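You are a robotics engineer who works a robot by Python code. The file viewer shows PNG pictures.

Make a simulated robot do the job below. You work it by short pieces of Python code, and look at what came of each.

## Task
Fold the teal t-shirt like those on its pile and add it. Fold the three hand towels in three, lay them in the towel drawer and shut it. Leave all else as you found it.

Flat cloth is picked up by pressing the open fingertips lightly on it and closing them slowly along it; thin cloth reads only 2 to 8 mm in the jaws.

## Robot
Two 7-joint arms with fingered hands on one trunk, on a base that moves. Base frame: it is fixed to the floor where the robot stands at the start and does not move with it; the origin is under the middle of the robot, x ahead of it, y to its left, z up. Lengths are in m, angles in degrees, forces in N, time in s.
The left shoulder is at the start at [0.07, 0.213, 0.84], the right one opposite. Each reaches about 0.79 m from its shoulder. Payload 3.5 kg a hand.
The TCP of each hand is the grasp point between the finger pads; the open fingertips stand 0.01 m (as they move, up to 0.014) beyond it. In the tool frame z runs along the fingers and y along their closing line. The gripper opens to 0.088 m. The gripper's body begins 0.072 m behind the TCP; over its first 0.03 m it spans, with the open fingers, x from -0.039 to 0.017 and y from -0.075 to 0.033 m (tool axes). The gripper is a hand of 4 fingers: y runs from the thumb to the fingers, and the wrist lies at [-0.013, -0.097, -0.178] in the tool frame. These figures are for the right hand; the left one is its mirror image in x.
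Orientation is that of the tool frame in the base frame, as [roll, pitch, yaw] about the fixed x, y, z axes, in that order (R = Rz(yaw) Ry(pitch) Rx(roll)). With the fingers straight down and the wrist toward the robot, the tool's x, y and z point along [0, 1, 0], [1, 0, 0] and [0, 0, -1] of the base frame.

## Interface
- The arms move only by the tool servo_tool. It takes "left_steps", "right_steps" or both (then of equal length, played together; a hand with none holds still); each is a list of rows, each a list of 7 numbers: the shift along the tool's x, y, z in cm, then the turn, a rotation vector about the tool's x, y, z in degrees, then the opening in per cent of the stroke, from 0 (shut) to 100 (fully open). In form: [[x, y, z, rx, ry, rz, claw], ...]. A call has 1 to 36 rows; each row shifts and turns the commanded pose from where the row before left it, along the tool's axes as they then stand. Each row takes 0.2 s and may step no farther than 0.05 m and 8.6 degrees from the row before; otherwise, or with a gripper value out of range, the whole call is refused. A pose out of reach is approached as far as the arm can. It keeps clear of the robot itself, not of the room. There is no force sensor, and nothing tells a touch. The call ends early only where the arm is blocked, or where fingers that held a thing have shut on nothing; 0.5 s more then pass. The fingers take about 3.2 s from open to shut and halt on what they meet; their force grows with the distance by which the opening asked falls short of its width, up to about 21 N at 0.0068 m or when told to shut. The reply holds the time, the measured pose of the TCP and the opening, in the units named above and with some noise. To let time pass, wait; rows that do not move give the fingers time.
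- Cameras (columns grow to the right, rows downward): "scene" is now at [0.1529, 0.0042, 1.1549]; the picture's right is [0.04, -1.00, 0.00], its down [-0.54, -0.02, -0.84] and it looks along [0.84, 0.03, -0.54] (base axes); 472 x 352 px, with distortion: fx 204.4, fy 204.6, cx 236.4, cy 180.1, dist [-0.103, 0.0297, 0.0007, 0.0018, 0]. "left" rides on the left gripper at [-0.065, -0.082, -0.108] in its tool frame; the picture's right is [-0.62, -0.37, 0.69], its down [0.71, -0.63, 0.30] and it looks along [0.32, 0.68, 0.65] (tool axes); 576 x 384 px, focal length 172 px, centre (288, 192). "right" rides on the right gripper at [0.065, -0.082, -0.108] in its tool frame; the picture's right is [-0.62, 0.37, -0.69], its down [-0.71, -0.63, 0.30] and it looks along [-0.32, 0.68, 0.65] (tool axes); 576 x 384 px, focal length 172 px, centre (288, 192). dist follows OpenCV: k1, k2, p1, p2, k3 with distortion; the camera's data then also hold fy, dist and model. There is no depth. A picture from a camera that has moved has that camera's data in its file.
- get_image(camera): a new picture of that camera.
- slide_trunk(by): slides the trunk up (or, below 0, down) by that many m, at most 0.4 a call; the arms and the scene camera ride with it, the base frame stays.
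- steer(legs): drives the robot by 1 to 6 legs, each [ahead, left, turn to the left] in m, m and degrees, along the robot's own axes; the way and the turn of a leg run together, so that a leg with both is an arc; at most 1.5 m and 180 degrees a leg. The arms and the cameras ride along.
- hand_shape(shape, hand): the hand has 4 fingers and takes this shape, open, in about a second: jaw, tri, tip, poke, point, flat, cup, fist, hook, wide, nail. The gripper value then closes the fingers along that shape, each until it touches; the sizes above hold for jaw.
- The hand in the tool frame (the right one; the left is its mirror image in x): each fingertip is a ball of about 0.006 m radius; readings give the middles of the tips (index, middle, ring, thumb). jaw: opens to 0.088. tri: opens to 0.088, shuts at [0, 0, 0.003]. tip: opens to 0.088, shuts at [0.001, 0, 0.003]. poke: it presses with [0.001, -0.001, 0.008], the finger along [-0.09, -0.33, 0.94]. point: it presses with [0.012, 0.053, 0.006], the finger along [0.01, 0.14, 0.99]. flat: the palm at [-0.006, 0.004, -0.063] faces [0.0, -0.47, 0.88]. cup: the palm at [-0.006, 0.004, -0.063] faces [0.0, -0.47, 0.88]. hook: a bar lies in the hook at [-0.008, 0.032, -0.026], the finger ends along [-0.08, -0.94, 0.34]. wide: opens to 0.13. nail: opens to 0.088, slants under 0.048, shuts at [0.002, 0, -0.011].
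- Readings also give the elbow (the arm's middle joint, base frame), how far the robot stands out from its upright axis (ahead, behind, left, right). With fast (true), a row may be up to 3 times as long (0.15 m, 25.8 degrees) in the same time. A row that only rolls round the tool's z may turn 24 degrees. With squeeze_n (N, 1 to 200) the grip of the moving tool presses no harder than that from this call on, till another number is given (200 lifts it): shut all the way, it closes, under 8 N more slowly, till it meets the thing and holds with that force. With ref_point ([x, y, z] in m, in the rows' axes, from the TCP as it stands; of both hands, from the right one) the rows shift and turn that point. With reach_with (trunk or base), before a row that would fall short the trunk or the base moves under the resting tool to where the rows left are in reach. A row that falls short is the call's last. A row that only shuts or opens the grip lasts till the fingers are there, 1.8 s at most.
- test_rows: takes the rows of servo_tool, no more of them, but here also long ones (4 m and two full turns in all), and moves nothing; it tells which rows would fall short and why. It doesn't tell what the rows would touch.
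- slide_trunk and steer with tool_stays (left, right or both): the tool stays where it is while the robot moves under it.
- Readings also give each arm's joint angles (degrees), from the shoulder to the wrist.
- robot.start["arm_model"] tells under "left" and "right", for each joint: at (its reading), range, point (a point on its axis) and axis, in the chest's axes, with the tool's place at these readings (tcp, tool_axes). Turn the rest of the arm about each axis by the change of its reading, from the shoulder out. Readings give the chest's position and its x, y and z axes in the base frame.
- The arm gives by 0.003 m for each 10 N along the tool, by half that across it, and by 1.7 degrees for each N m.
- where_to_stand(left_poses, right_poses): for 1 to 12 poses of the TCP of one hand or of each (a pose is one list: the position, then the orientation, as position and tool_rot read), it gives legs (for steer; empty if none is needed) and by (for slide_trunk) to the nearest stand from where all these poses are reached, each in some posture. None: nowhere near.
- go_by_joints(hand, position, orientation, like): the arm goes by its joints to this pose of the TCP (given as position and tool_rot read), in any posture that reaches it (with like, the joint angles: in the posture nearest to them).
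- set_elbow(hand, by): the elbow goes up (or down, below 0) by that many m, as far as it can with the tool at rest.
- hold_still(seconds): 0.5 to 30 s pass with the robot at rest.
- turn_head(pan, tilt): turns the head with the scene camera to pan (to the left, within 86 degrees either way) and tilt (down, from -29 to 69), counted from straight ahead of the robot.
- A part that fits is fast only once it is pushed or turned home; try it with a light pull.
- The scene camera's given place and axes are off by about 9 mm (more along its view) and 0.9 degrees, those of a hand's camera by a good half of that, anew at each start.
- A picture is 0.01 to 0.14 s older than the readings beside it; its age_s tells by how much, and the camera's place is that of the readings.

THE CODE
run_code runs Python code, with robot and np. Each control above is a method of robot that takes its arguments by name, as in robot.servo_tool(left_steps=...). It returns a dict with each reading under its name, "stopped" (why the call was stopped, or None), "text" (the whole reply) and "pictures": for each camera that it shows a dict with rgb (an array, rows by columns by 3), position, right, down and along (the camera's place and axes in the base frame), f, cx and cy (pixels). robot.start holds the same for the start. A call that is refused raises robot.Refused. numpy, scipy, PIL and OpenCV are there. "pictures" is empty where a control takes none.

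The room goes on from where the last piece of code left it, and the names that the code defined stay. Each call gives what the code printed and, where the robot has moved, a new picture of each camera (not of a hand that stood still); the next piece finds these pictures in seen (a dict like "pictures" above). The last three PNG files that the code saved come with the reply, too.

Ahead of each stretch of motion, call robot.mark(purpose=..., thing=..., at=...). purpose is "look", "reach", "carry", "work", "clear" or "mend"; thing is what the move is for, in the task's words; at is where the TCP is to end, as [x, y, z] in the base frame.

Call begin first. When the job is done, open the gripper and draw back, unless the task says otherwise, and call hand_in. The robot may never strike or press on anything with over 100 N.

Request:
begin()

```text
The code runs in /workdir/runs/start0.
time: 0.0
left_position: [0.5155, 0.2018, 0.8777]
left_tool_rot: [-179.5, 0.2, 90.3]
left_gripper_width: 0.0876
left_shape: jaw
left_fingertips: [[-0.0049, 0.0489, 0.0013], [0.0093, 0.0498, 0.0021], [0.0234, 0.0498, 0.0001], [-0.0001, -0.0504, 0.0016]]
left_joint angles: [151.7, 34.1, 58.5, 96.5, 71.0, -18.4, -29.9]
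left_elbow: [0.206, 0.358, 1.0598]
right_position: [0.5064, -0.2479, 0.8367]
right_tool_rot: [179.7, 0.2, 90.1]
right_gripper_width: 0.0876
right_shape: jaw
right_fingertips: [[0.0055, 0.0492, 0.0022], [-0.0091, 0.05, 0.0038], [-0.0232, 0.0505, -0.0002], [-0.0007, -0.0493, 0.0005]]
right_joint angles: [164.5, -18.1, -33.1, 109.2, -39.3, -20.8, 7.4]
right_elbow: [0.17, -0.136, 1.1079]
trunk travel left (down, up): [-0.403, 0.437]
robot x, y, heading: [0.0012, -0.0017, -0.0]
stands out: [0.58, 0.26, 0.44, 0.31]
chest position: [0.0024, 0.0003, 0.8398]
chest axes: [[1.0, 0.0, -0.0027], [0.0, 1.0, -0.0005], [0.0027, 0.0005, 1.0]]
head pan, tilt: [2.1, 32.8]
at 0 s; pictures: scene, right, left
```

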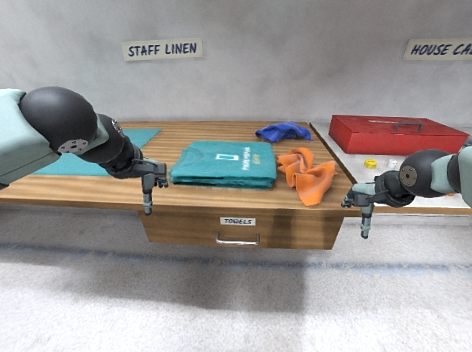

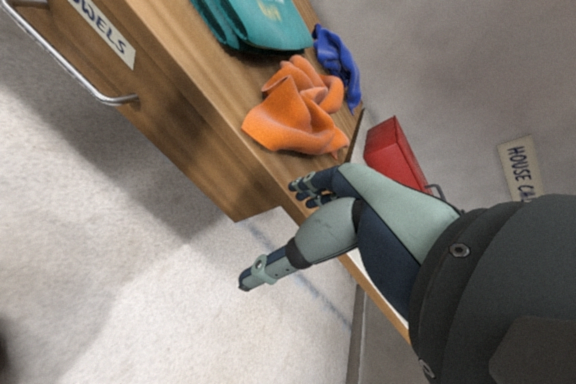

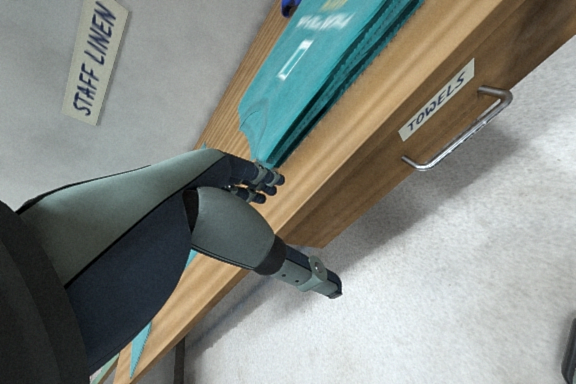

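```python
import cv2, json
from PIL import Image
print(robot.start.keys())
print(robot.start['text'])
print(robot.start['arm_model'])
P=robot.start['pictures']
for k,v in P.items():
    print(k,{a:b for a,b in v.items() if a!='rgb'})
def save(p,name,s=3,crop=None):
    im=p['rgb'] if isinstance(p,dict) else p
    if crop: im=im[crop[1]:crop[3],crop[0]:crop[2]]
    Image.fromarray(cv2.resize(np.asarray(im),None,fx=s,fy=s,interpolation=cv2.INTER_CUBIC)).save(name)
save(P['scene'],'s.png',3)
print([m for m in dir(robot) if not m.startswith('_')])
```

```text
dict_keys(['stopped', 'text', 'time', 'left_position', 'left_tool_rot', 'left_gripper_width', 'left_shape', 'left_fingertips', 'left_joint angles', 'left_elbow', 'right_position', 'right_tool_rot', 'right_gripper_width', 'right_shape', 'right_fingertips', 'right_joint angles', 'right_elbow', 'trunk travel left (down, up)', 'robot x, y, heading', 'stands out', 'chest position', 'chest axes', 'head pan, tilt', 'pictures', 'arm_model'])
time: 0.0
left_position: [0.5155, 0.2018, 0.8777]
left_tool_rot: [-179.5, 0.2, 90.3]
left_gripper_width: 0.0876
left_shape: jaw
left_fingertips: [[-0.0049, 0.0489, 0.0013], [0.0093, 0.0498, 0.0021], [0.0234, 0.0498, 0.0001], [-0.0001, -0.0504, 0.0016]]
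left_joint angles: [151.7, 34.1, 58.5, 96.5, 71.0, -18.4, -29.9]
left_elbow: [0.206, 0.358, 1.0598]
right_position: [0.5064, -0.2479, 0.8367]
right_tool_rot: [179.7, 0.2, 90.1]
right_gripper_width: 0.0876
right_shape: jaw
right_fingertips: [[0.0055, 0.0492, 0.0022], [-0.0091, 0.05, 0.0038], [-0.0232, 0.0505, -0.0002], [-0.0007, -0.0493, 0.0005]]
right_joint angles: [164.5, -18.1, -33.1, 109.2, -39.3, -20.8, 7.4]
right_elbow: [0.17, -0.136, 1.1079]
trunk travel left (down, up): [-0.403, 0.437]
robot x, y, heading: [0.0012, -0.0017, -0.0]
stands out: [0.58, 0.26, 0.44, 0.31]
chest position: [0.0024, 0.0003, 0.8398]
chest axes: [[1.0, 0.0, -0.0027], [0.0, 1.0, -0.0005], [0.0027, 0.0005, 1.0]]
head pan, tilt: [2.1, 32.8]
{'left': {'at': [151.66, 34.14, 58.48, 96.53, 71.01, -18.45, -29.86], 'range': [[-66.0, 170.0], [-23.0, 147.0], [-147.0, 147.0], [2.0, 144.0], [-84.0, 84.0], [-115.0, 115.0], [-172.0, 172.0]], 'point': [[0.0678, 0.145, 0.0004], [0.0678, 0.2125, 0.0004], [0.1024, 0.2621, 0.0651], [0.203, 0.3576, 0.2208], [0.3578, 0.2019, 0.2624], [0.4147, 0.2135, 0.2193], [0.4477, 0.2136, 0.1752]], 'axis': [[0.0, -1.0, -0.0005], [-0.8814, -0.0002, 0.4723], [-0.3909, -0.5609, -0.7298], [0.6128, 0.433, -0.6611], [0.4665, 0.4769, 0.7449], [0.4038, -0.8641, 0.3004], [-0.5989, -0.0014, 0.8008]], 'slides': [False, False, False, False, False, False, False], 'tcp': [0.511, 0.201, 0.0411], 'tool_axes': [[-0.0059, 1.0, -0.0026], [1.0, 0.0059, -0.0037], [-0.0036, -0.0026, -1.0]]}, 'right': {'at': [164.47, -18.14, -33.07, 109.2, -39.27, -20.77, 7.39], 'range': [[-66.0, 170.0], [-23.0, 147.0], [-147.0, 147.0], [2.0, 144.0], [-84.0, 84.0], [-115.0, 115.0], [-172.0, 172.0]], 'point': [[0.0678, -0.1458, 0.0003], [0.0678, -0.2133, 0.0002], [0.0901, -0.1858, 0.0814], [0.1668, -0.1365, 0.269],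 [0.3419, -0.2642, 0.2144], [0.4033, -0.2609, 0.1763], [0.4368, -0.2609, 0.1327]], 'axis': [[0.0, -1.0, -0.0005], [0.9642, 0.0001, -0.2652], [0.252, 0.3109, 0.9164], [0.457, 0.7965, -0.3959], [-0.5185, -0.1231, -0.8462], [0.1036, -0.9913, 0.0807], [0.6097, -0.0008, -0.7927]], 'slides': [False, False, False, False, False, False, False], 'tcp': [0.5019, -0.2485, -0.0006], 'tool_axes': [[-0.0017, 1.0, -0.0024], [0.9999, 0.0017, 0.0099], [0.0099, -0.0023, -0.9999]]}}
scene {'position': array([0.1529, 0.0042, 1.1549]), 'right': array([ 3.620e-02, -9.993e-01,  4.000e-04]), 'down': array([-0.5438, -0.02  , -0.839 ]), 'along': array([ 0.8384,  0.0302, -0.5442]), 'f': 204.4, 'cx': 236.4, 'cy': 180.1, 'fy': 204.6, 'dist': array([-0.103 ,  0.0297,  0.0007,  0.0018,  0.    ]), 'model': 'radial', 'age_s': 0.025}
right {'position': array([ 0.4233, -0.1827,  0.9436]), 'right': array([ 0.3659, -0.6159,  0.6977]), 'down': array([-0.6265, -0.7173, -0.3048]), 'along': array([ 0.6882, -0.3255, -0.6483]), 'f': 172.0, 'cx': 288.0, 'cy': 192.0, 'age_s': 0.025}
left {'position': array([0.4353, 0.1365, 0.987 ]), 'right': array([-0.3697, -0.6257, -0.6869]), 'down': array([-0.6372,  0.7088, -0.3027]), 'along': array([ 0.6763,  0.3257, -0.6607]), 'f': 172.0, 'cx': 288.0, 'cy': 192.0, 'age_s': 0.015}
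['Refused', 'start']
at 0 s; pictures: s.png
```

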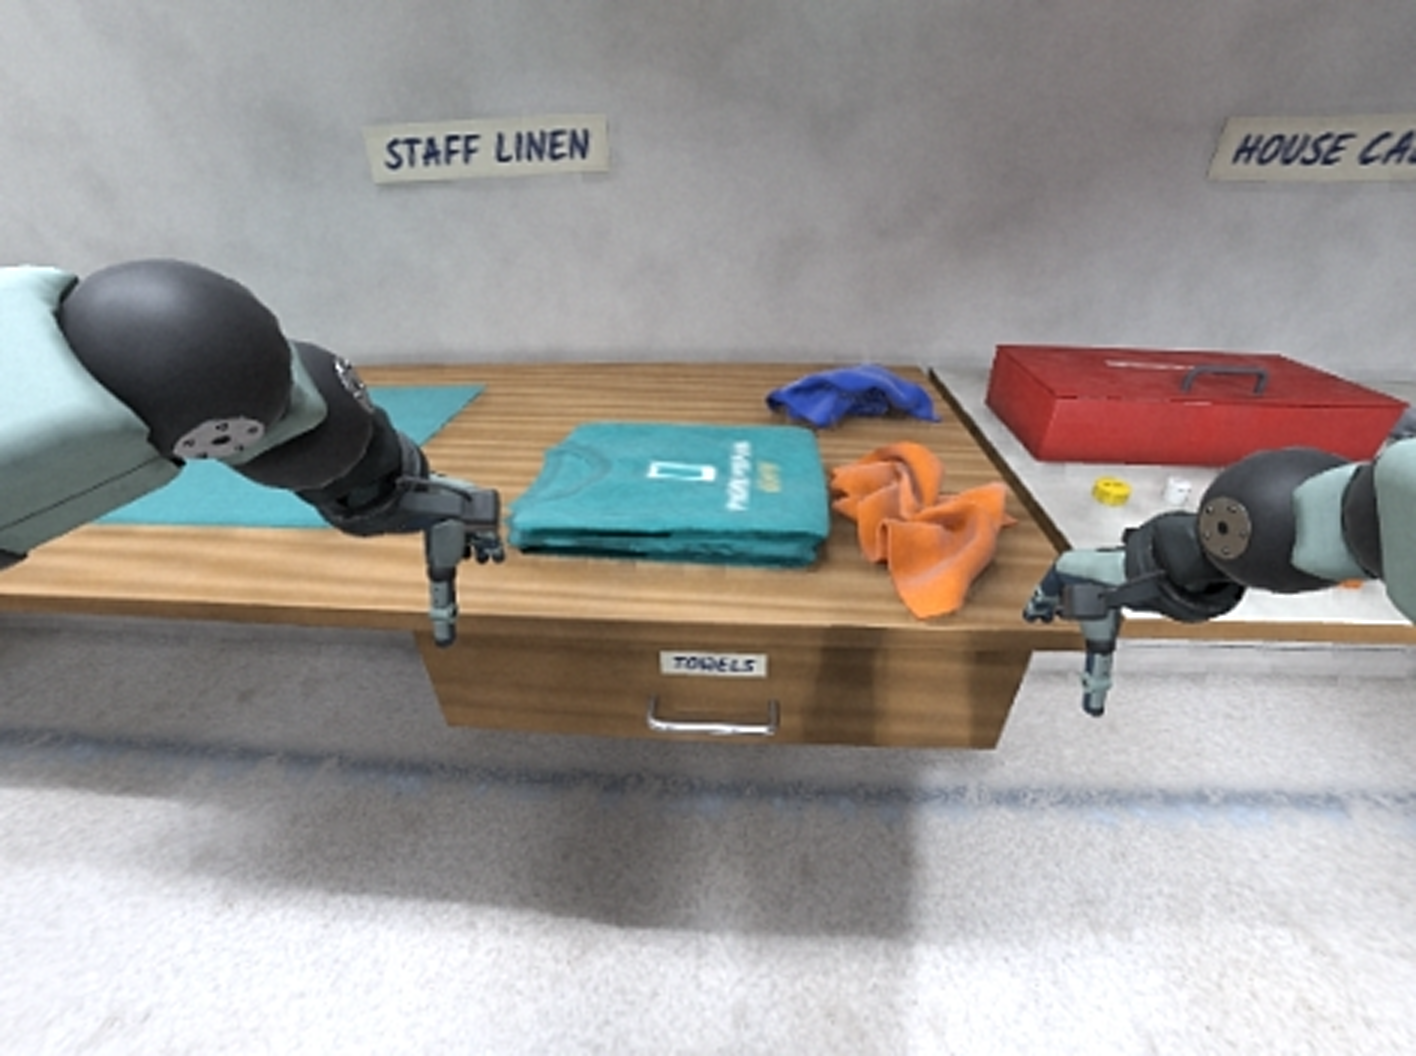

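```python
from scipy.spatial.transform import Rotation as Rot
def ray(p,uv):
    uv=np.atleast_2d(np.array(uv,float))
    if 'dist' in p and p.get('dist') is not None:
        K=np.array([[p['f'],0,p['cx']],[0,p.get('fy',p['f']),p['cy']],[0,0,1]])
        n=cv2.undistortPointsIter(uv.reshape(-1,1,2),K,np.array(p['dist']),None,None,(cv2.TERM_CRITERIA_COUNT|cv2.TERM_CRITERIA_EPS,50,1e-9)).reshape(-1,2)
    else:
        n=(uv-[p['cx'],p['cy']])/p['f']
    d=n[:,:1]*np.array(p['right'])+n[:,1:]*np.array(p['down'])+np.array(p['along'])
    return d/np.linalg.norm(d,axis=1,keepdims=True)
def onz(p,uv,z):
    d=ray(p,uv); o=np.array(p['position'])
    return o+d*((z-o[2])/d[:,2:3])
def proj(p,X):
    X=np.atleast_2d(X)-np.array(p['position'])
    z=X@np.array(p['along']); x=X@np.array(p['right'])/z; y=X@np.array(p['down'])/z
    r2=x*x+y*y
    if 'dist' in p and p.get('dist') is not None:
        k1,k2,p1,p2,k3=p['dist']
        g=1+k1*r2+k2*r2*r2+k3*r2**3
        x,y=x*g+2*p1*x*y+p2*(r2+2*x*x), y*g+p1*(r2+2*y*y)+2*p2*x*y
    uv=np.stack([x*p['f']+p['cx'],y*p.get('fy',p['f'])+p['cy']],1)
    uv[z<=0.01]=-1000
    return uv
def tri(obs):
    A=np.zeros((3,3));b=np.zeros(3);L=[]
    for p,uv in obs:
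        d=ray(p,uv)[0];o=np.array(p['position']);M=np.eye(3)-np.outer(d,d);A+=M;b+=M@o;L.append((M,o))
    X=np.linalg.solve(A,b)
    return X,[round(float(np.linalg.norm(M@(X-o))),4) for M,o in L]
P0=P
np.set_printoptions(precision=4,suppress=True)
# drawer lower right corner, label corners, orange tip
print(tri([(P0['scene'],(996/3,748/3)),(P0['right'],(235,221))]))
print(tri([(P0['scene'],(447/3,725/3)),(P0['left'],(322,248))]))
print(tri([(P0['scene'],(767/3,677/3)),(P0['left'],(473,76)),(P0['right'],(133,70))]))
print(tri([(P0['scene'],(925/3,618/3)),(P0['right'],(243,127))]))
robot.mark(purpose='look',thing='teal t-shirt',at=[0.5155,0.2018,0.8777])
r=robot.turn_head(pan=50,tilt=33)
print(r['text'])
p=robot.get_image(camera='scene')['pictures']['scene'];P1=p
save(p,'s.png',3)
```

```text
(array([ 0.5764, -0.2763,  0.6322]), [0.0091, 0.0091])
(array([0.6088, 0.3271, 0.5944]), [0.0007, 0.0007])
(array([ 0.5816, -0.0368,  0.7302]), [0.0078, 0.0054, 0.0029])
(array([ 0.5588, -0.1651,  0.8215]), [0.0039, 0.0039])
time: 1.6
left_position: [0.5155, 0.2023, 0.878]
left_tool_rot: [-179.4, 0.2, 90.3]
left_gripper_width: 0.0876
left_shape: jaw
left_fingertips: [[-0.0049, 0.0489, 0.0013], [0.0093, 0.0498, 0.0021], [0.0234, 0.0498, 0.0001], [-0.0001, -0.0504, 0.0016]]
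left_joint angles: [151.7, 34.2, 58.4, 96.4, 71.0, -18.6, -30.0]
left_elbow: [0.206, 0.358, 1.0598]
right_position: [0.5063, -0.2483, 0.8365]
right_tool_rot: [179.8, 0.2, 90.1]
right_gripper_width: 0.0876
right_shape: jaw
right_fingertips: [[0.0055, 0.0492, 0.0022], [-0.0091, 0.05, 0.0038], [-0.0232, 0.0505, -0.0002], [-0.0007, -0.0493, 0.0005]]
right_joint angles: [164.4, -18.1, -33.1, 109.2, -39.3, -20.8, 7.3]
right_elbow: [0.17, -0.136, 1.1079]
trunk travel left (down, up): [-0.403, 0.437]
robot x, y, heading: [0.0012, -0.0017, -0.0]
stands out: [0.58, 0.26, 0.44, 0.31]
chest position: [0.0024, 0.0003, 0.8398]
chest axes: [[1.0, 0.0, -0.0026], [0.0, 1.0, -0.0005], [0.0026, 0.0005, 1.0]]
head pan, tilt: [50.1, 33.0]
at 2 s; pictures: scene, s.png
```

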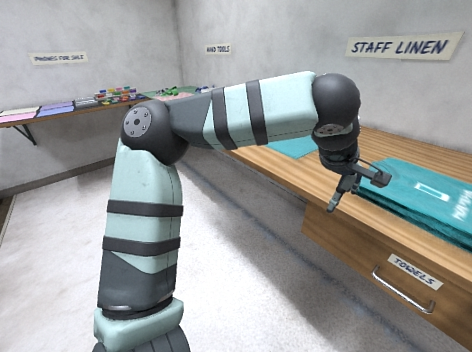

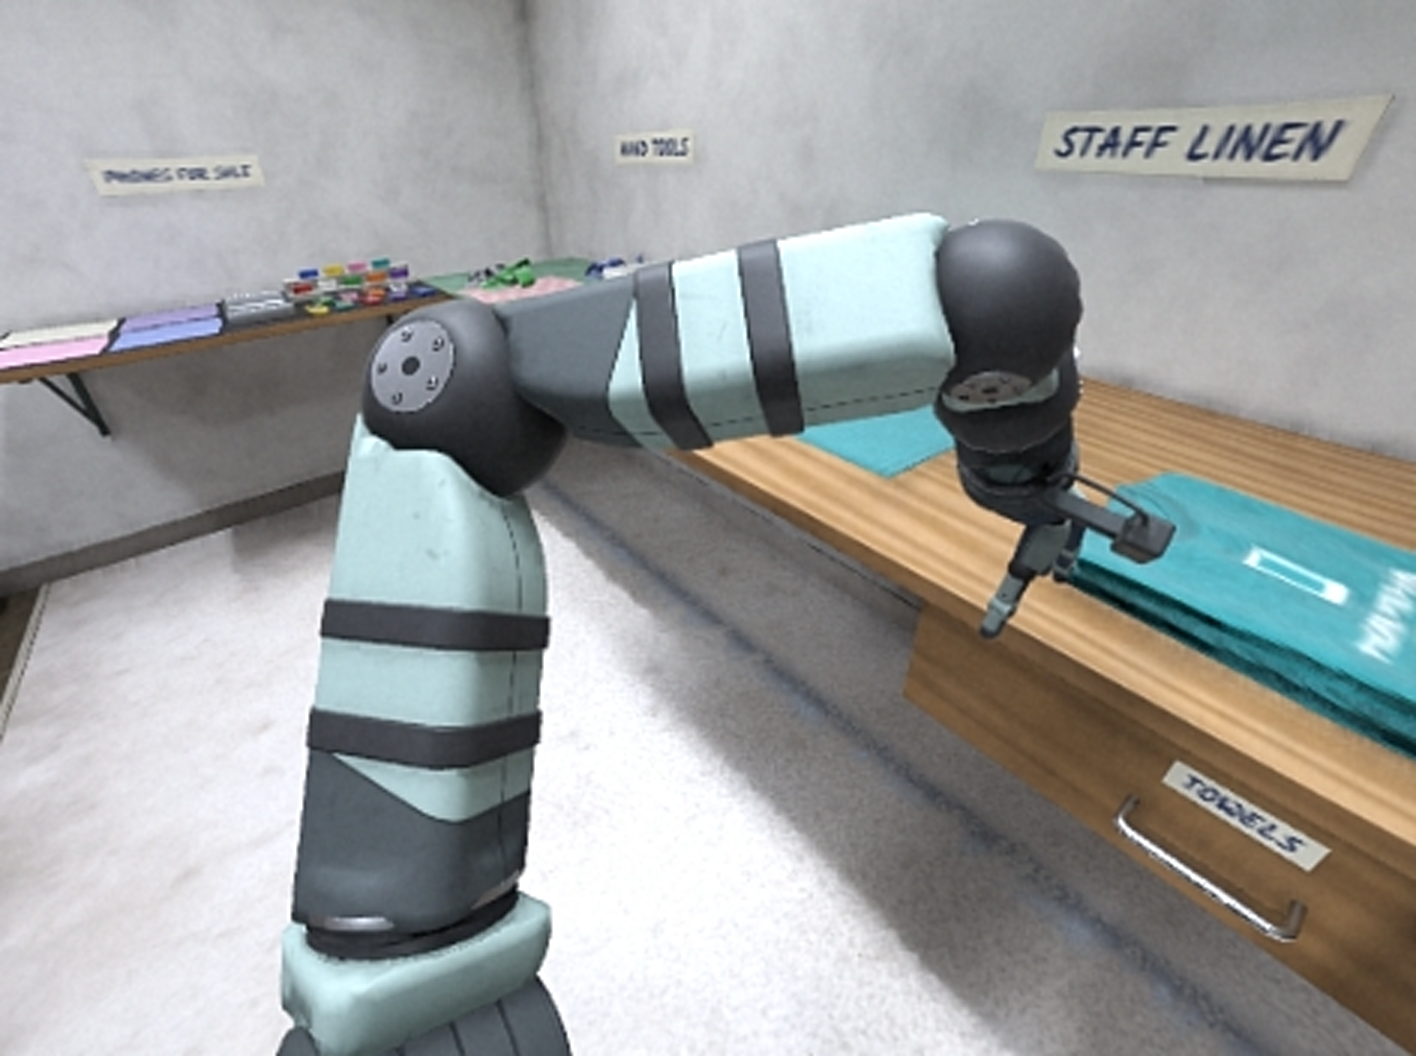

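```python
robot.mark(purpose='look',thing='teal t-shirt, pile and hand towels',at=[0.5155,0.2018,0.8777])
r=robot.slide_trunk(by=0.36,tool_stays='both')
print(r['text'])
p=robot.get_image(camera='scene')['pictures']['scene'];P2=p
save(p,'s.png',3)
```

```text
time: 7.3
left_position: [0.5157, 0.2014, 0.8764]
left_tool_rot: [-179.4, 0.2, 90.2]
left_gripper_width: 0.0876
left_shape: jaw
left_fingertips: [[-0.0049, 0.0489, 0.0013], [0.0093, 0.0498, 0.0021], [0.0234, 0.0498, 0.0001], [-0.0001, -0.0504, 0.0016]]
left_joint angles: [108.9, 38.8, 44.3, 111.4, 38.2, 31.2, -26.5]
left_elbow: [0.3061, 0.3821, 1.2562]
right_position: [0.5069, -0.2476, 0.836]
right_tool_rot: [179.8, 0.0, 90.2]
right_gripper_width: 0.0876
right_shape: jaw
right_fingertips: [[0.0055, 0.0492, 0.0022], [-0.0091, 0.05, 0.0038], [-0.0232, 0.0505, -0.0002], [-0.0007, -0.0493, 0.0005]]
right_joint angles: [112.4, -11.6, -23.1, 109.4, -23.4, 32.9, 4.0]
right_elbow: [0.3501, -0.1651, 1.2831]
trunk travel left (down, up): [-0.763, 0.077]
robot x, y, heading: [0.0012, -0.0017, -0.0]
stands out: [0.58, 0.26, 0.46, 0.3]
chest position: [0.0043, 0.0005, 1.197]
chest axes: [[1.0, 0.0, -0.0036], [0.0, 1.0, -0.0005], [0.0036, 0.0005, 1.0]]
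head pan, tilt: [50.1, 33.0]
at 7 s; pictures: scene, s.png
```

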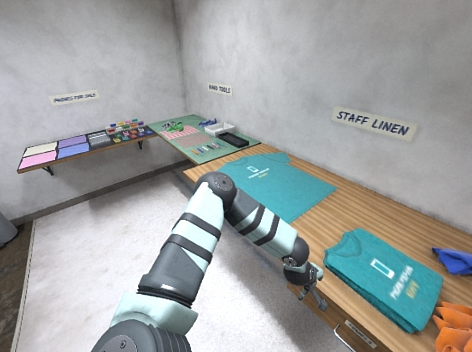

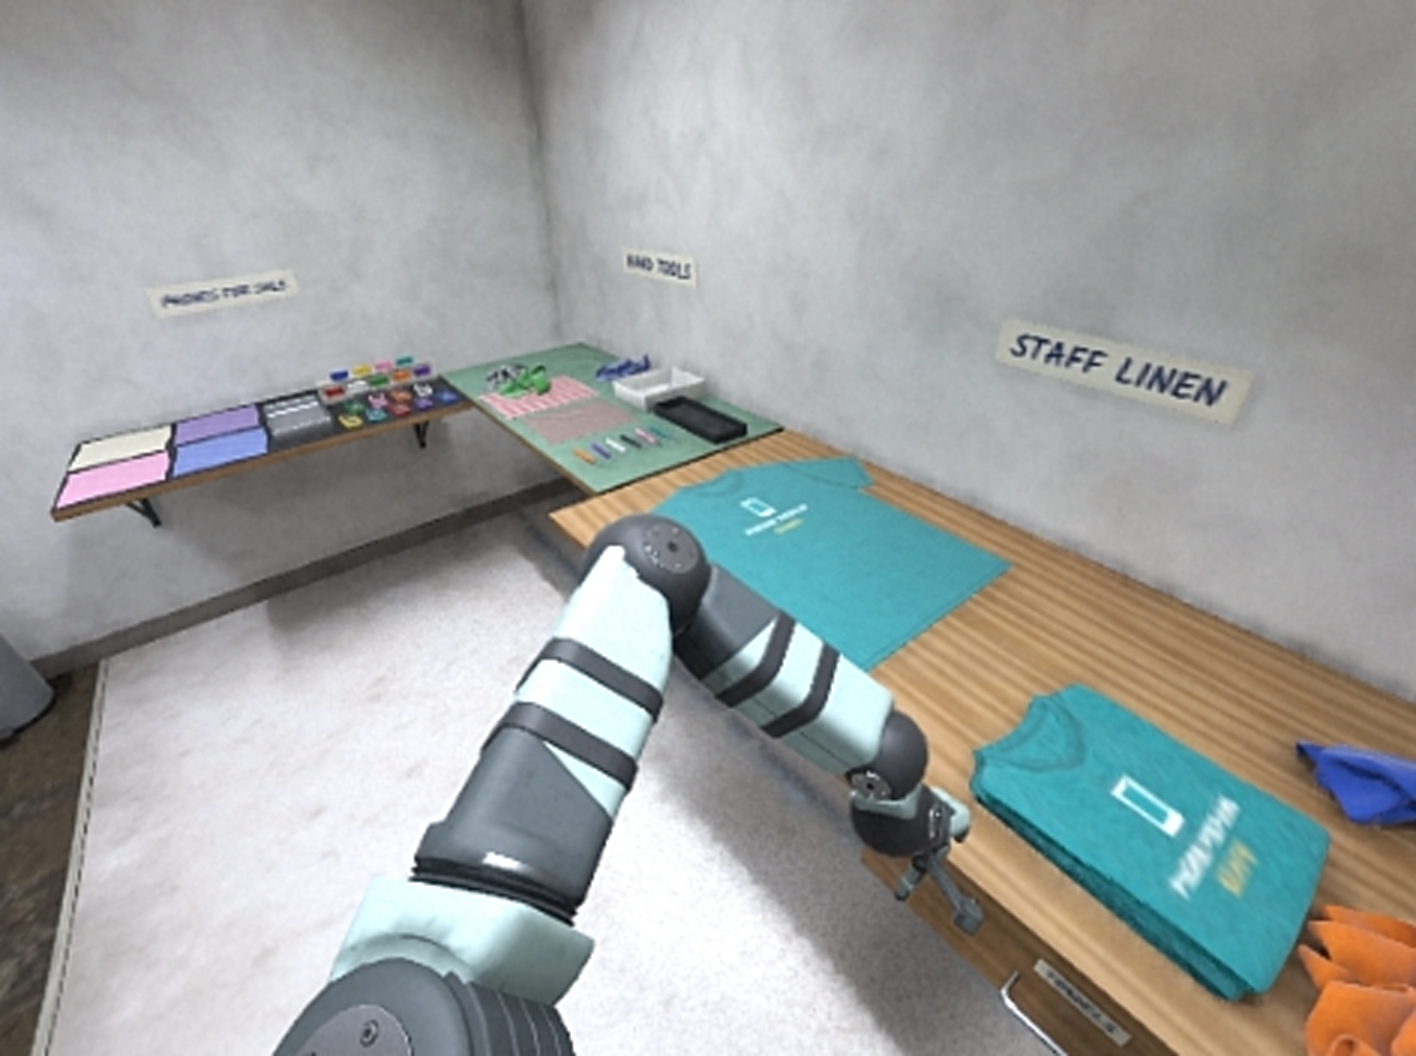

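```python
r=robot.turn_head(pan=0,tilt=48)
def grab(cam='scene',n=4):
    ps=[robot.get_image(camera=cam)['pictures'][cam] for i in range(n)]
    p=dict(ps[-1]); p['rgb']=np.mean([q['rgb'].astype(float) for q in ps],0).round().astype(np.uint8)
    p['position']=np.mean([q['position'] for q in ps],0)
    return p
P3=grab()
save(P3,'s.png',3)
def top(p,z,xr,yr,res=0.001,name=None,grid=0.05,pts=None):
    xs=np.arange(xr[1],xr[0],-res); ys=np.arange(yr[1],yr[0],-res)
    X,Y=np.meshgrid(xs,ys,indexing='ij')
    uv=proj(p,np.stack([X.ravel(),Y.ravel(),np.full(X.size,z)],1)).astype(np.float32)
    im=cv2.remap(np.ascontiguousarray(p['rgb']),uv[:,0].reshape(X.shape),uv[:,1].reshape(X.shape),cv2.INTER_CUBIC)
    if grid:
        ov=im.copy()
        for x in np.arange(np.ceil(xr[0]/grid)*grid,xr[1],grid):
            i=int(round((xr[1]-x)/res)); cv2.line(ov,(0,i),(im.shape[1],i),(255,255,255),1)
        for y in np.arange(np.ceil(yr[0]/grid)*grid,yr[1],grid):
            j=int(round((yr[1]-y)/res)); cv2.line(ov,(j,0),(j,im.shape[0]),(255,255,255),1)
        im=cv2.addWeighted(ov,0.22,im,0.78,0)
        for x in np.arange(np.ceil(xr[0]/grid)*grid,xr[1],grid):
            i=int(round((xr[1]-x)/res)); cv2.putText(im,'%.2f'%x,(2,i+4),0,0.42,(255,255,0),1,cv2.LINE_AA)
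        for y in np.arange(np.ceil(yr[0]/grid)*grid,yr[1],grid):
            j=int(round((yr[1]-y)/res)); cv2.putText(im,'%.2f'%y,(j-16,12),0,0.42,(255,255,0),1,cv2.LINE_AA)
    if pts is not None:
        for q in pts: cv2.circle(im,(int(round((yr[1]-q[1])/res)),int(round((xr[1]-q[0])/res))),4,(255,0,0),1)
    if name: Image.fromarray(im).save(name)
    return im
top(P3,0.78,(0.45,1.35),(-0.5,0.8),name='t.png');
```

```text
at 9 s; pictures: scene, s.png, t.png
```

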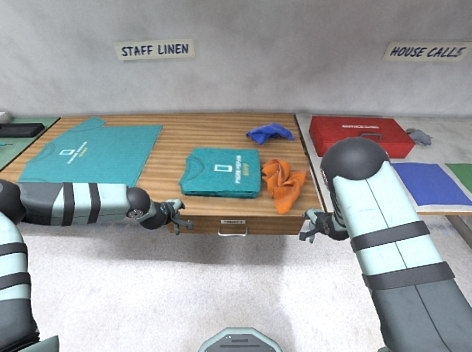

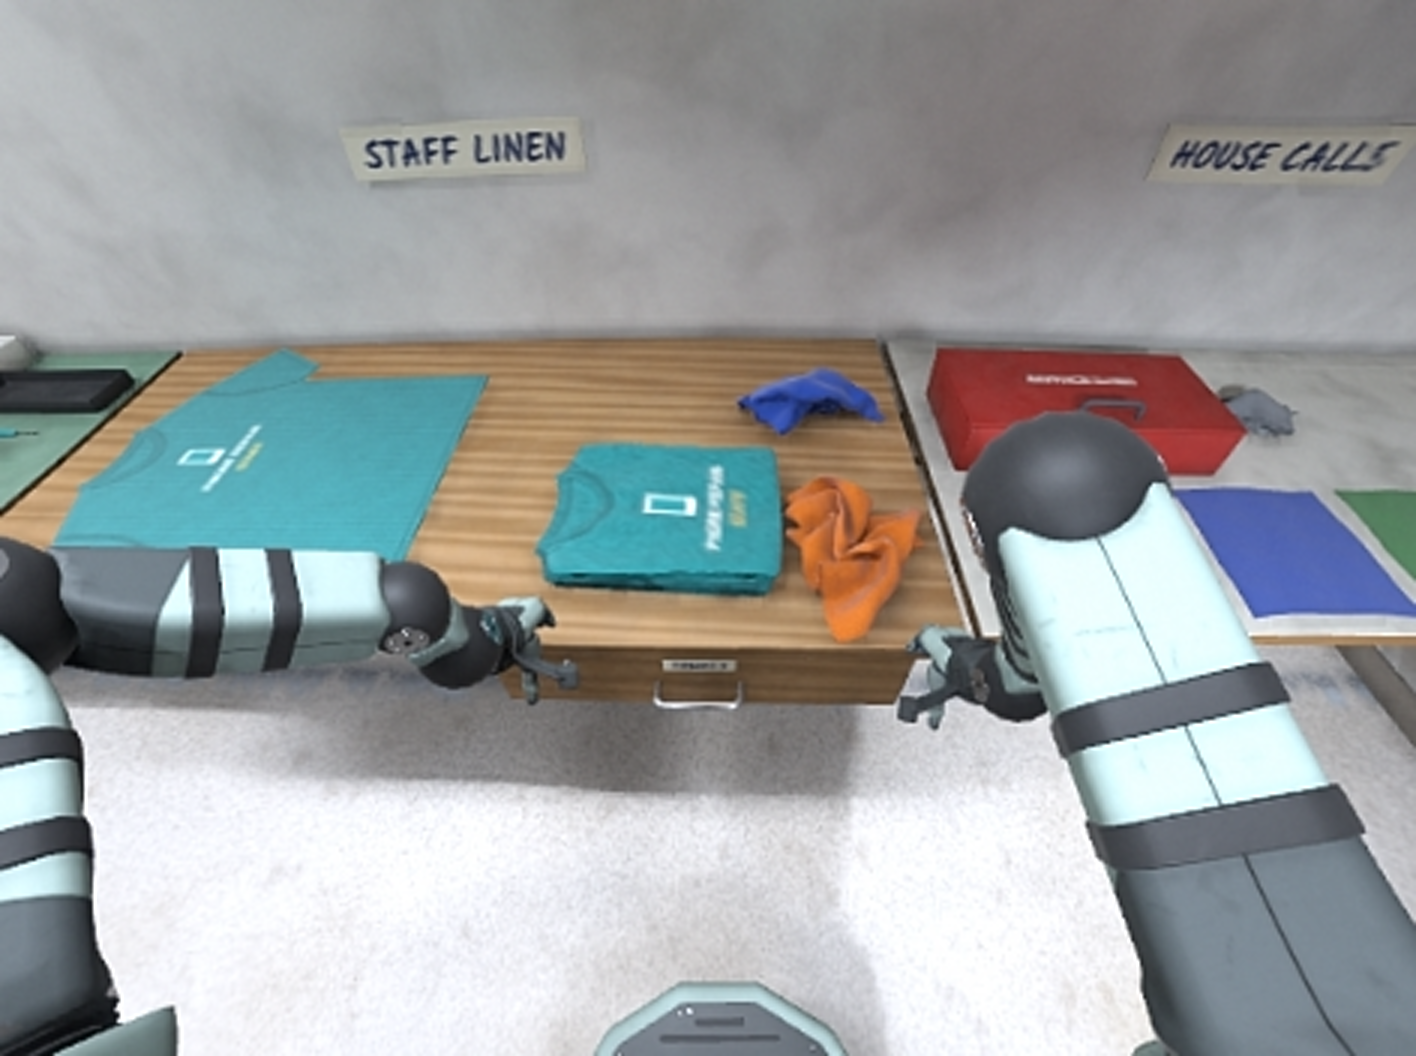

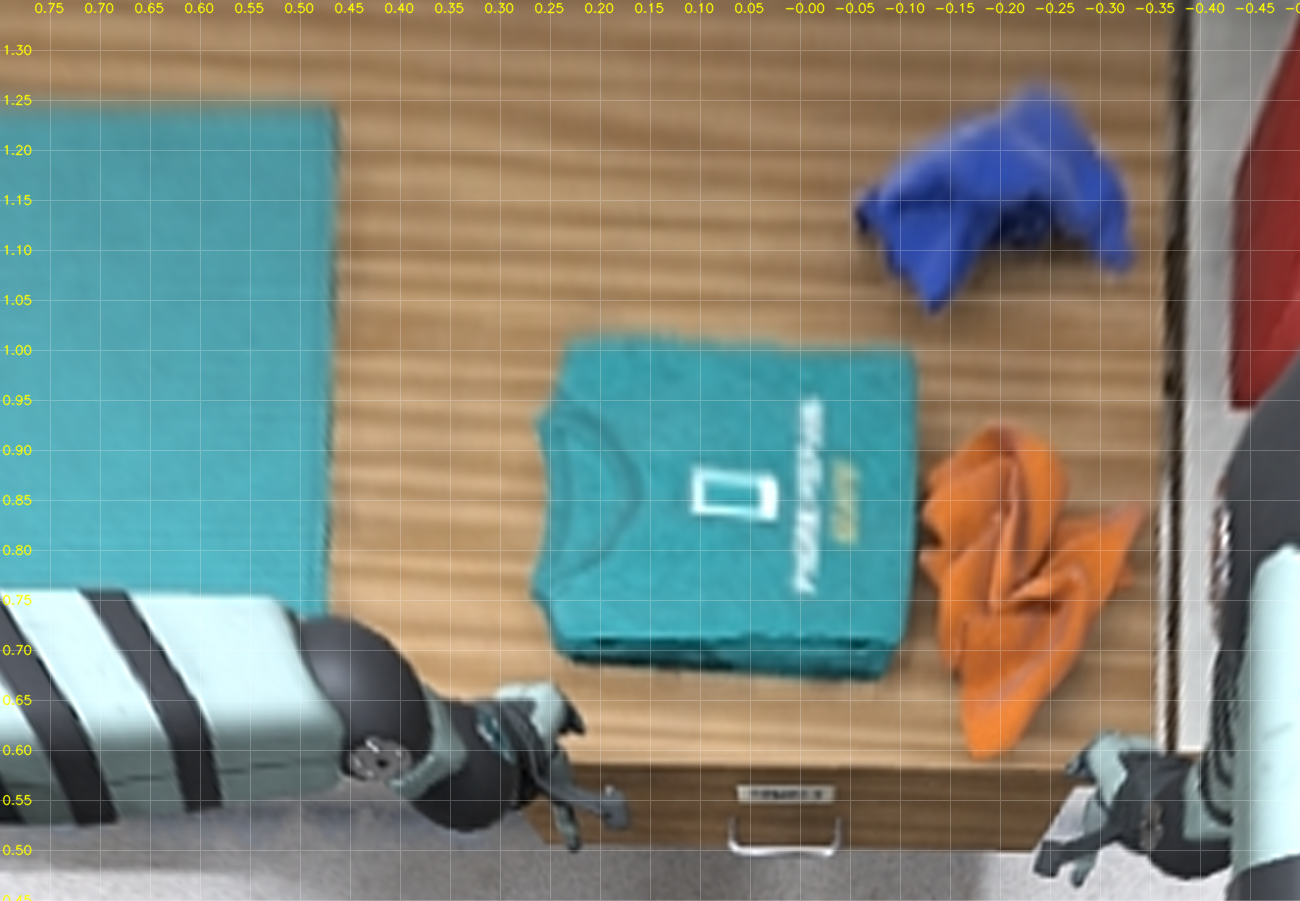

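```python
R3=grab('right',6); L3=grab('left',6)
save(R3,'r.png',6,crop=(200,0,420,200))
save(P3,'s.png',8,crop=(220,105,340,225))
# table height
for a,b in [((488,384),(489,376)),((925,367),(881,340)),((925,618),(848,641)),((996,748),(897,704)),((767,677),(737,671)),((660,651),(662,659)),((826,562),(772,594)),((941,420),(886,421))]:
    print(tri([(P0['scene'],(a[0]/3-1/3,a[1]/3-1/3)),(P3,(b[0]/3-1/3,b[1]/3-1/3))]))
save(L3,'l.png',2.5)
```

```text
(array([1.2075, 0.4481, 0.8011]), [0.0013, 0.0013])
(array([ 1.3468, -0.3749,  0.7988]), [0.0004, 0.0004])
(array([ 0.5847, -0.1801,  0.7949]), [0.0038, 0.0038])
(array([ 0.5798, -0.2894,  0.6195]), [0.0012, 0.0012])
(array([ 0.5822, -0.0371,  0.7197]), [0.0013, 0.0013])
(array([0.5839, 0.067 , 0.7492]), [0.0007, 0.0007])
(array([ 0.6471, -0.0881,  0.8133]), [0.003, 0.003])
(array([ 1.0473, -0.3214,  0.8057]), [0.0018, 0.0018])
at 9 s; pictures: r.png, s.png, l.png
```

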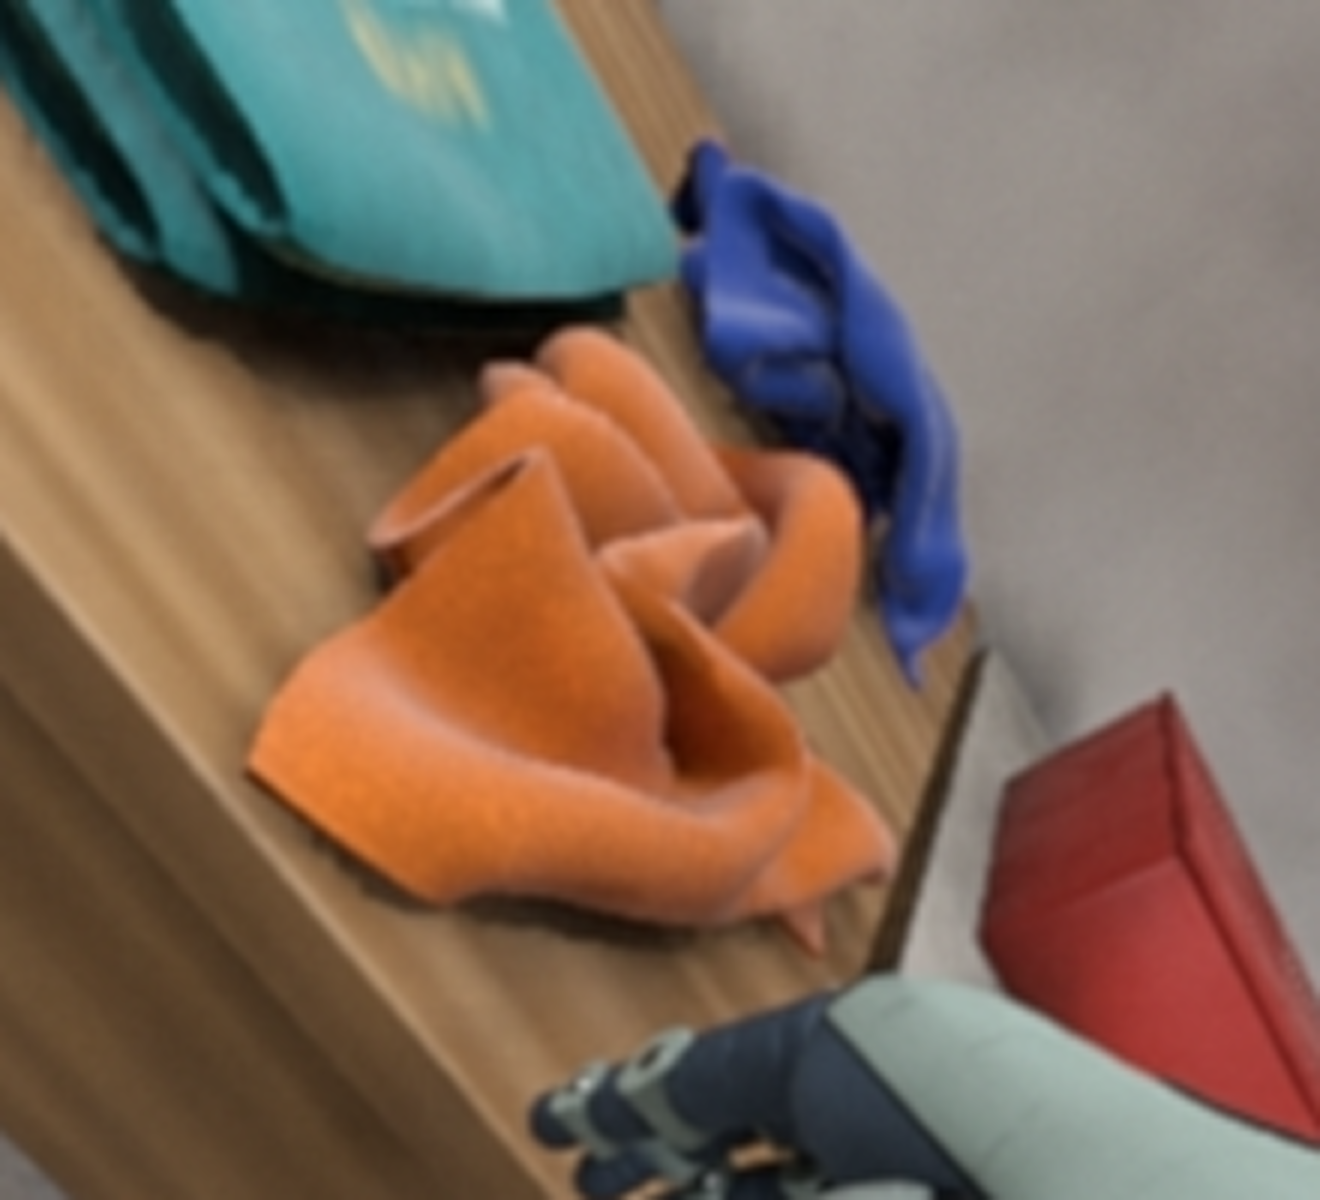

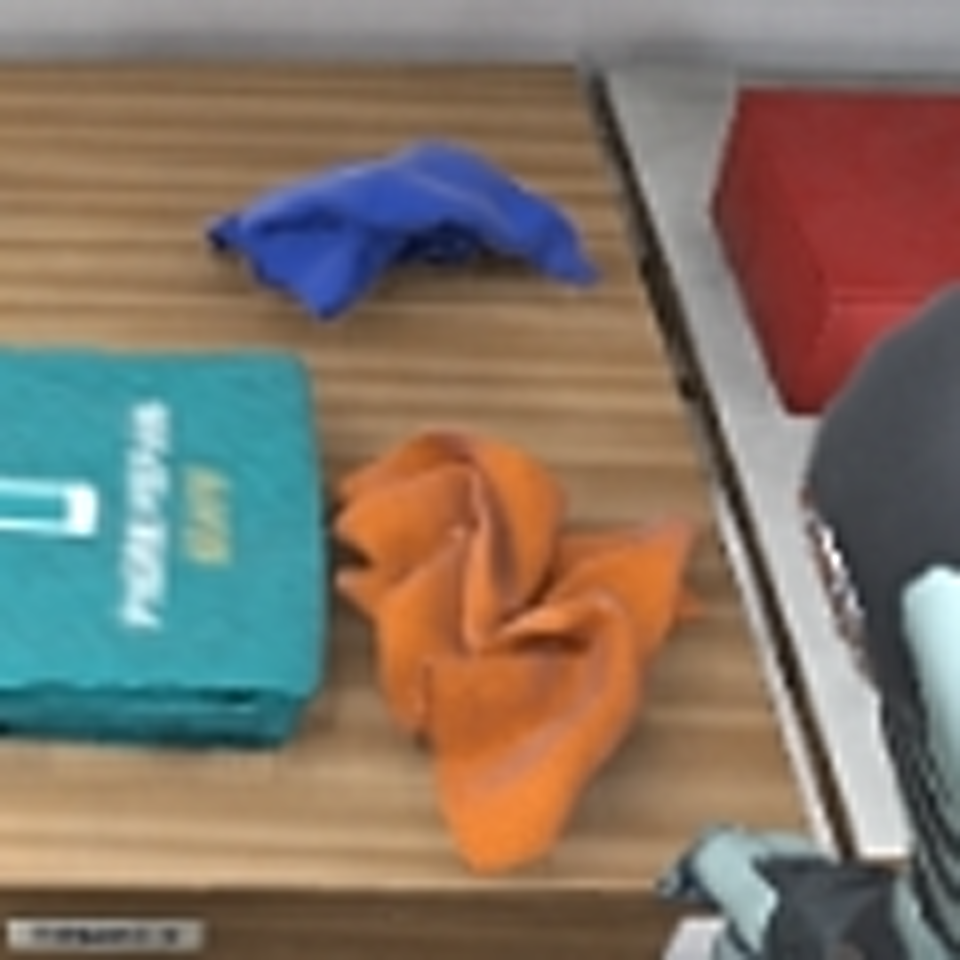

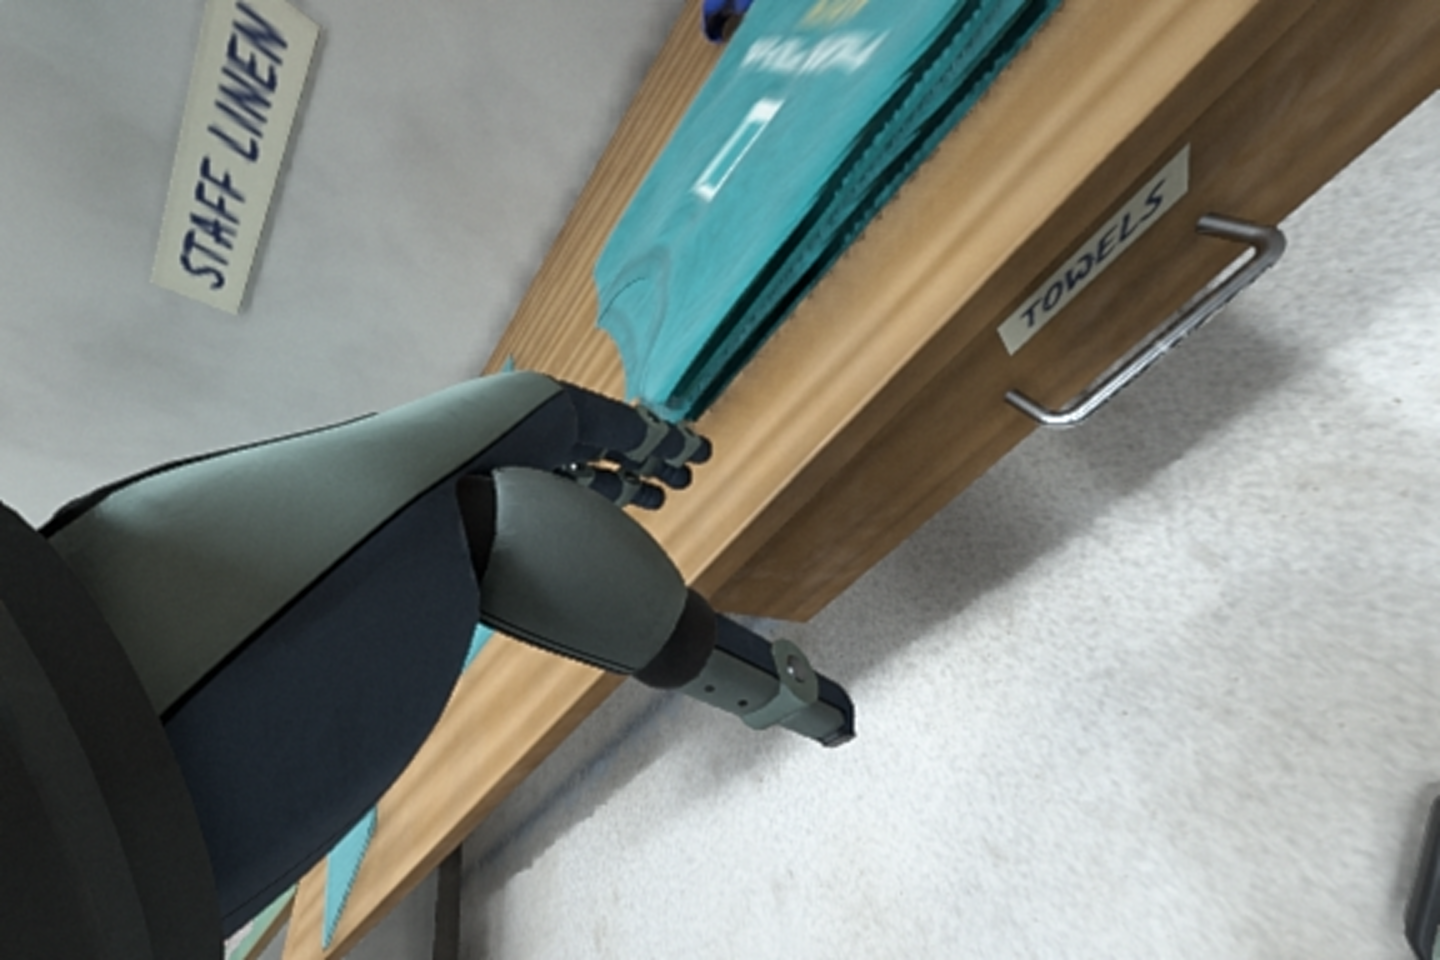

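```python
robot.mark(purpose='look',thing='third hand towel',at=[0.5069,-0.2476,0.836])
r=robot.turn_head(pan=-68,tilt=35)
P4=grab()
save(P4,'s.png',3)
```

```text
at 11 s; pictures: scene, s.png
```

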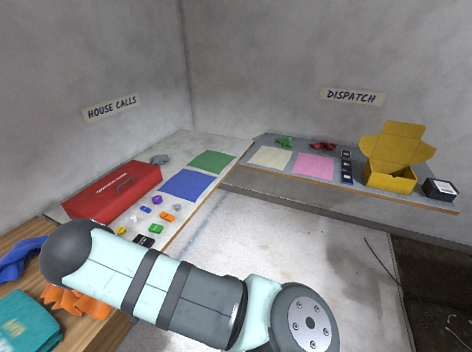

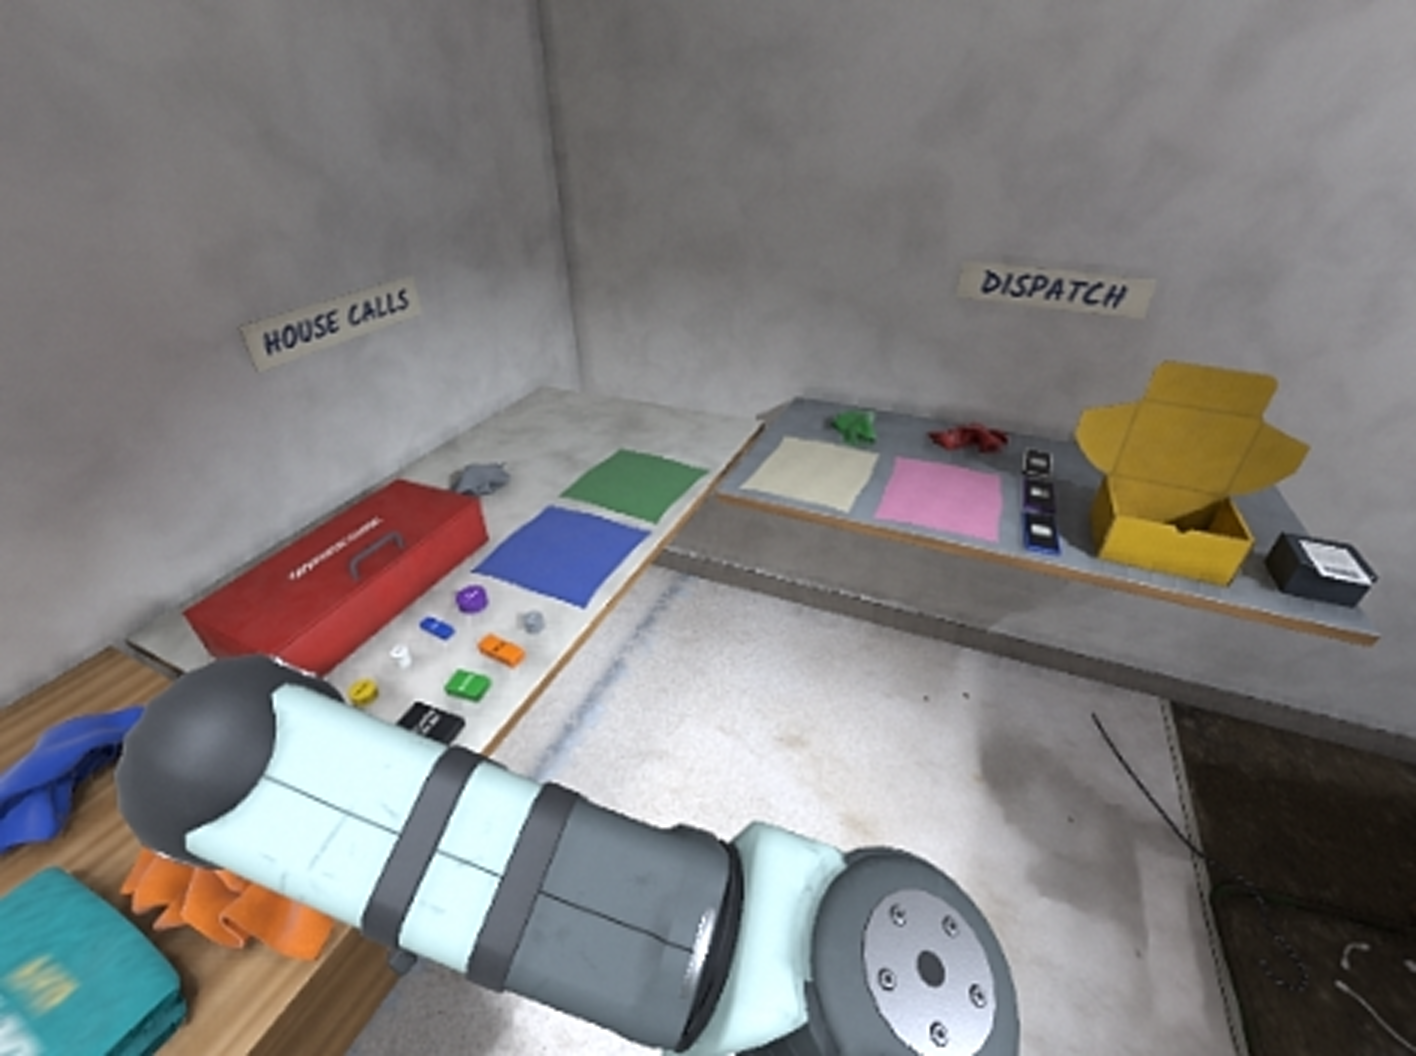

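```python
import time
top(P2,0.80,(0.5,1.45),(0.3,1.4),name='t.png')
top(P3,0.80,(0.5,1.45),(0.3,1.4),name='t2.png')
for a,b in [((580,424),(582,446)),((812,428),(774,449)),((826,530),(780,572)),((520,527),(551,572)),((650,463),(645,495)),((713,478),(694,515))]:
    print(tri([(P0['scene'],(a[0]/3-1/3,a[1]/3-1/3)),(P3,(b[0]/3-1/3,b[1]/3-1/3))]))
top(P3,0.845,(0.55,1.05),(-0.2,0.35),res=0.0005,name='t3.png');
```

```text
(array([0.9424, 0.2141, 0.8322]), [0.0002, 0.0002])
(array([ 0.9279, -0.1054,  0.8365]), [0.0007, 0.0007])
(array([ 0.6686, -0.0937,  0.8359]), [0.0022, 0.0022])
(array([0.6744, 0.2194, 0.829 ]), [0.0013, 0.0013])
(array([0.8254, 0.1008, 0.8301]), [0.0009, 0.0009])
(array([0.7767, 0.0234, 0.8359]), [0.0001, 0.0001])
at 11 s; pictures: t.png, t2.png, t3.png
```

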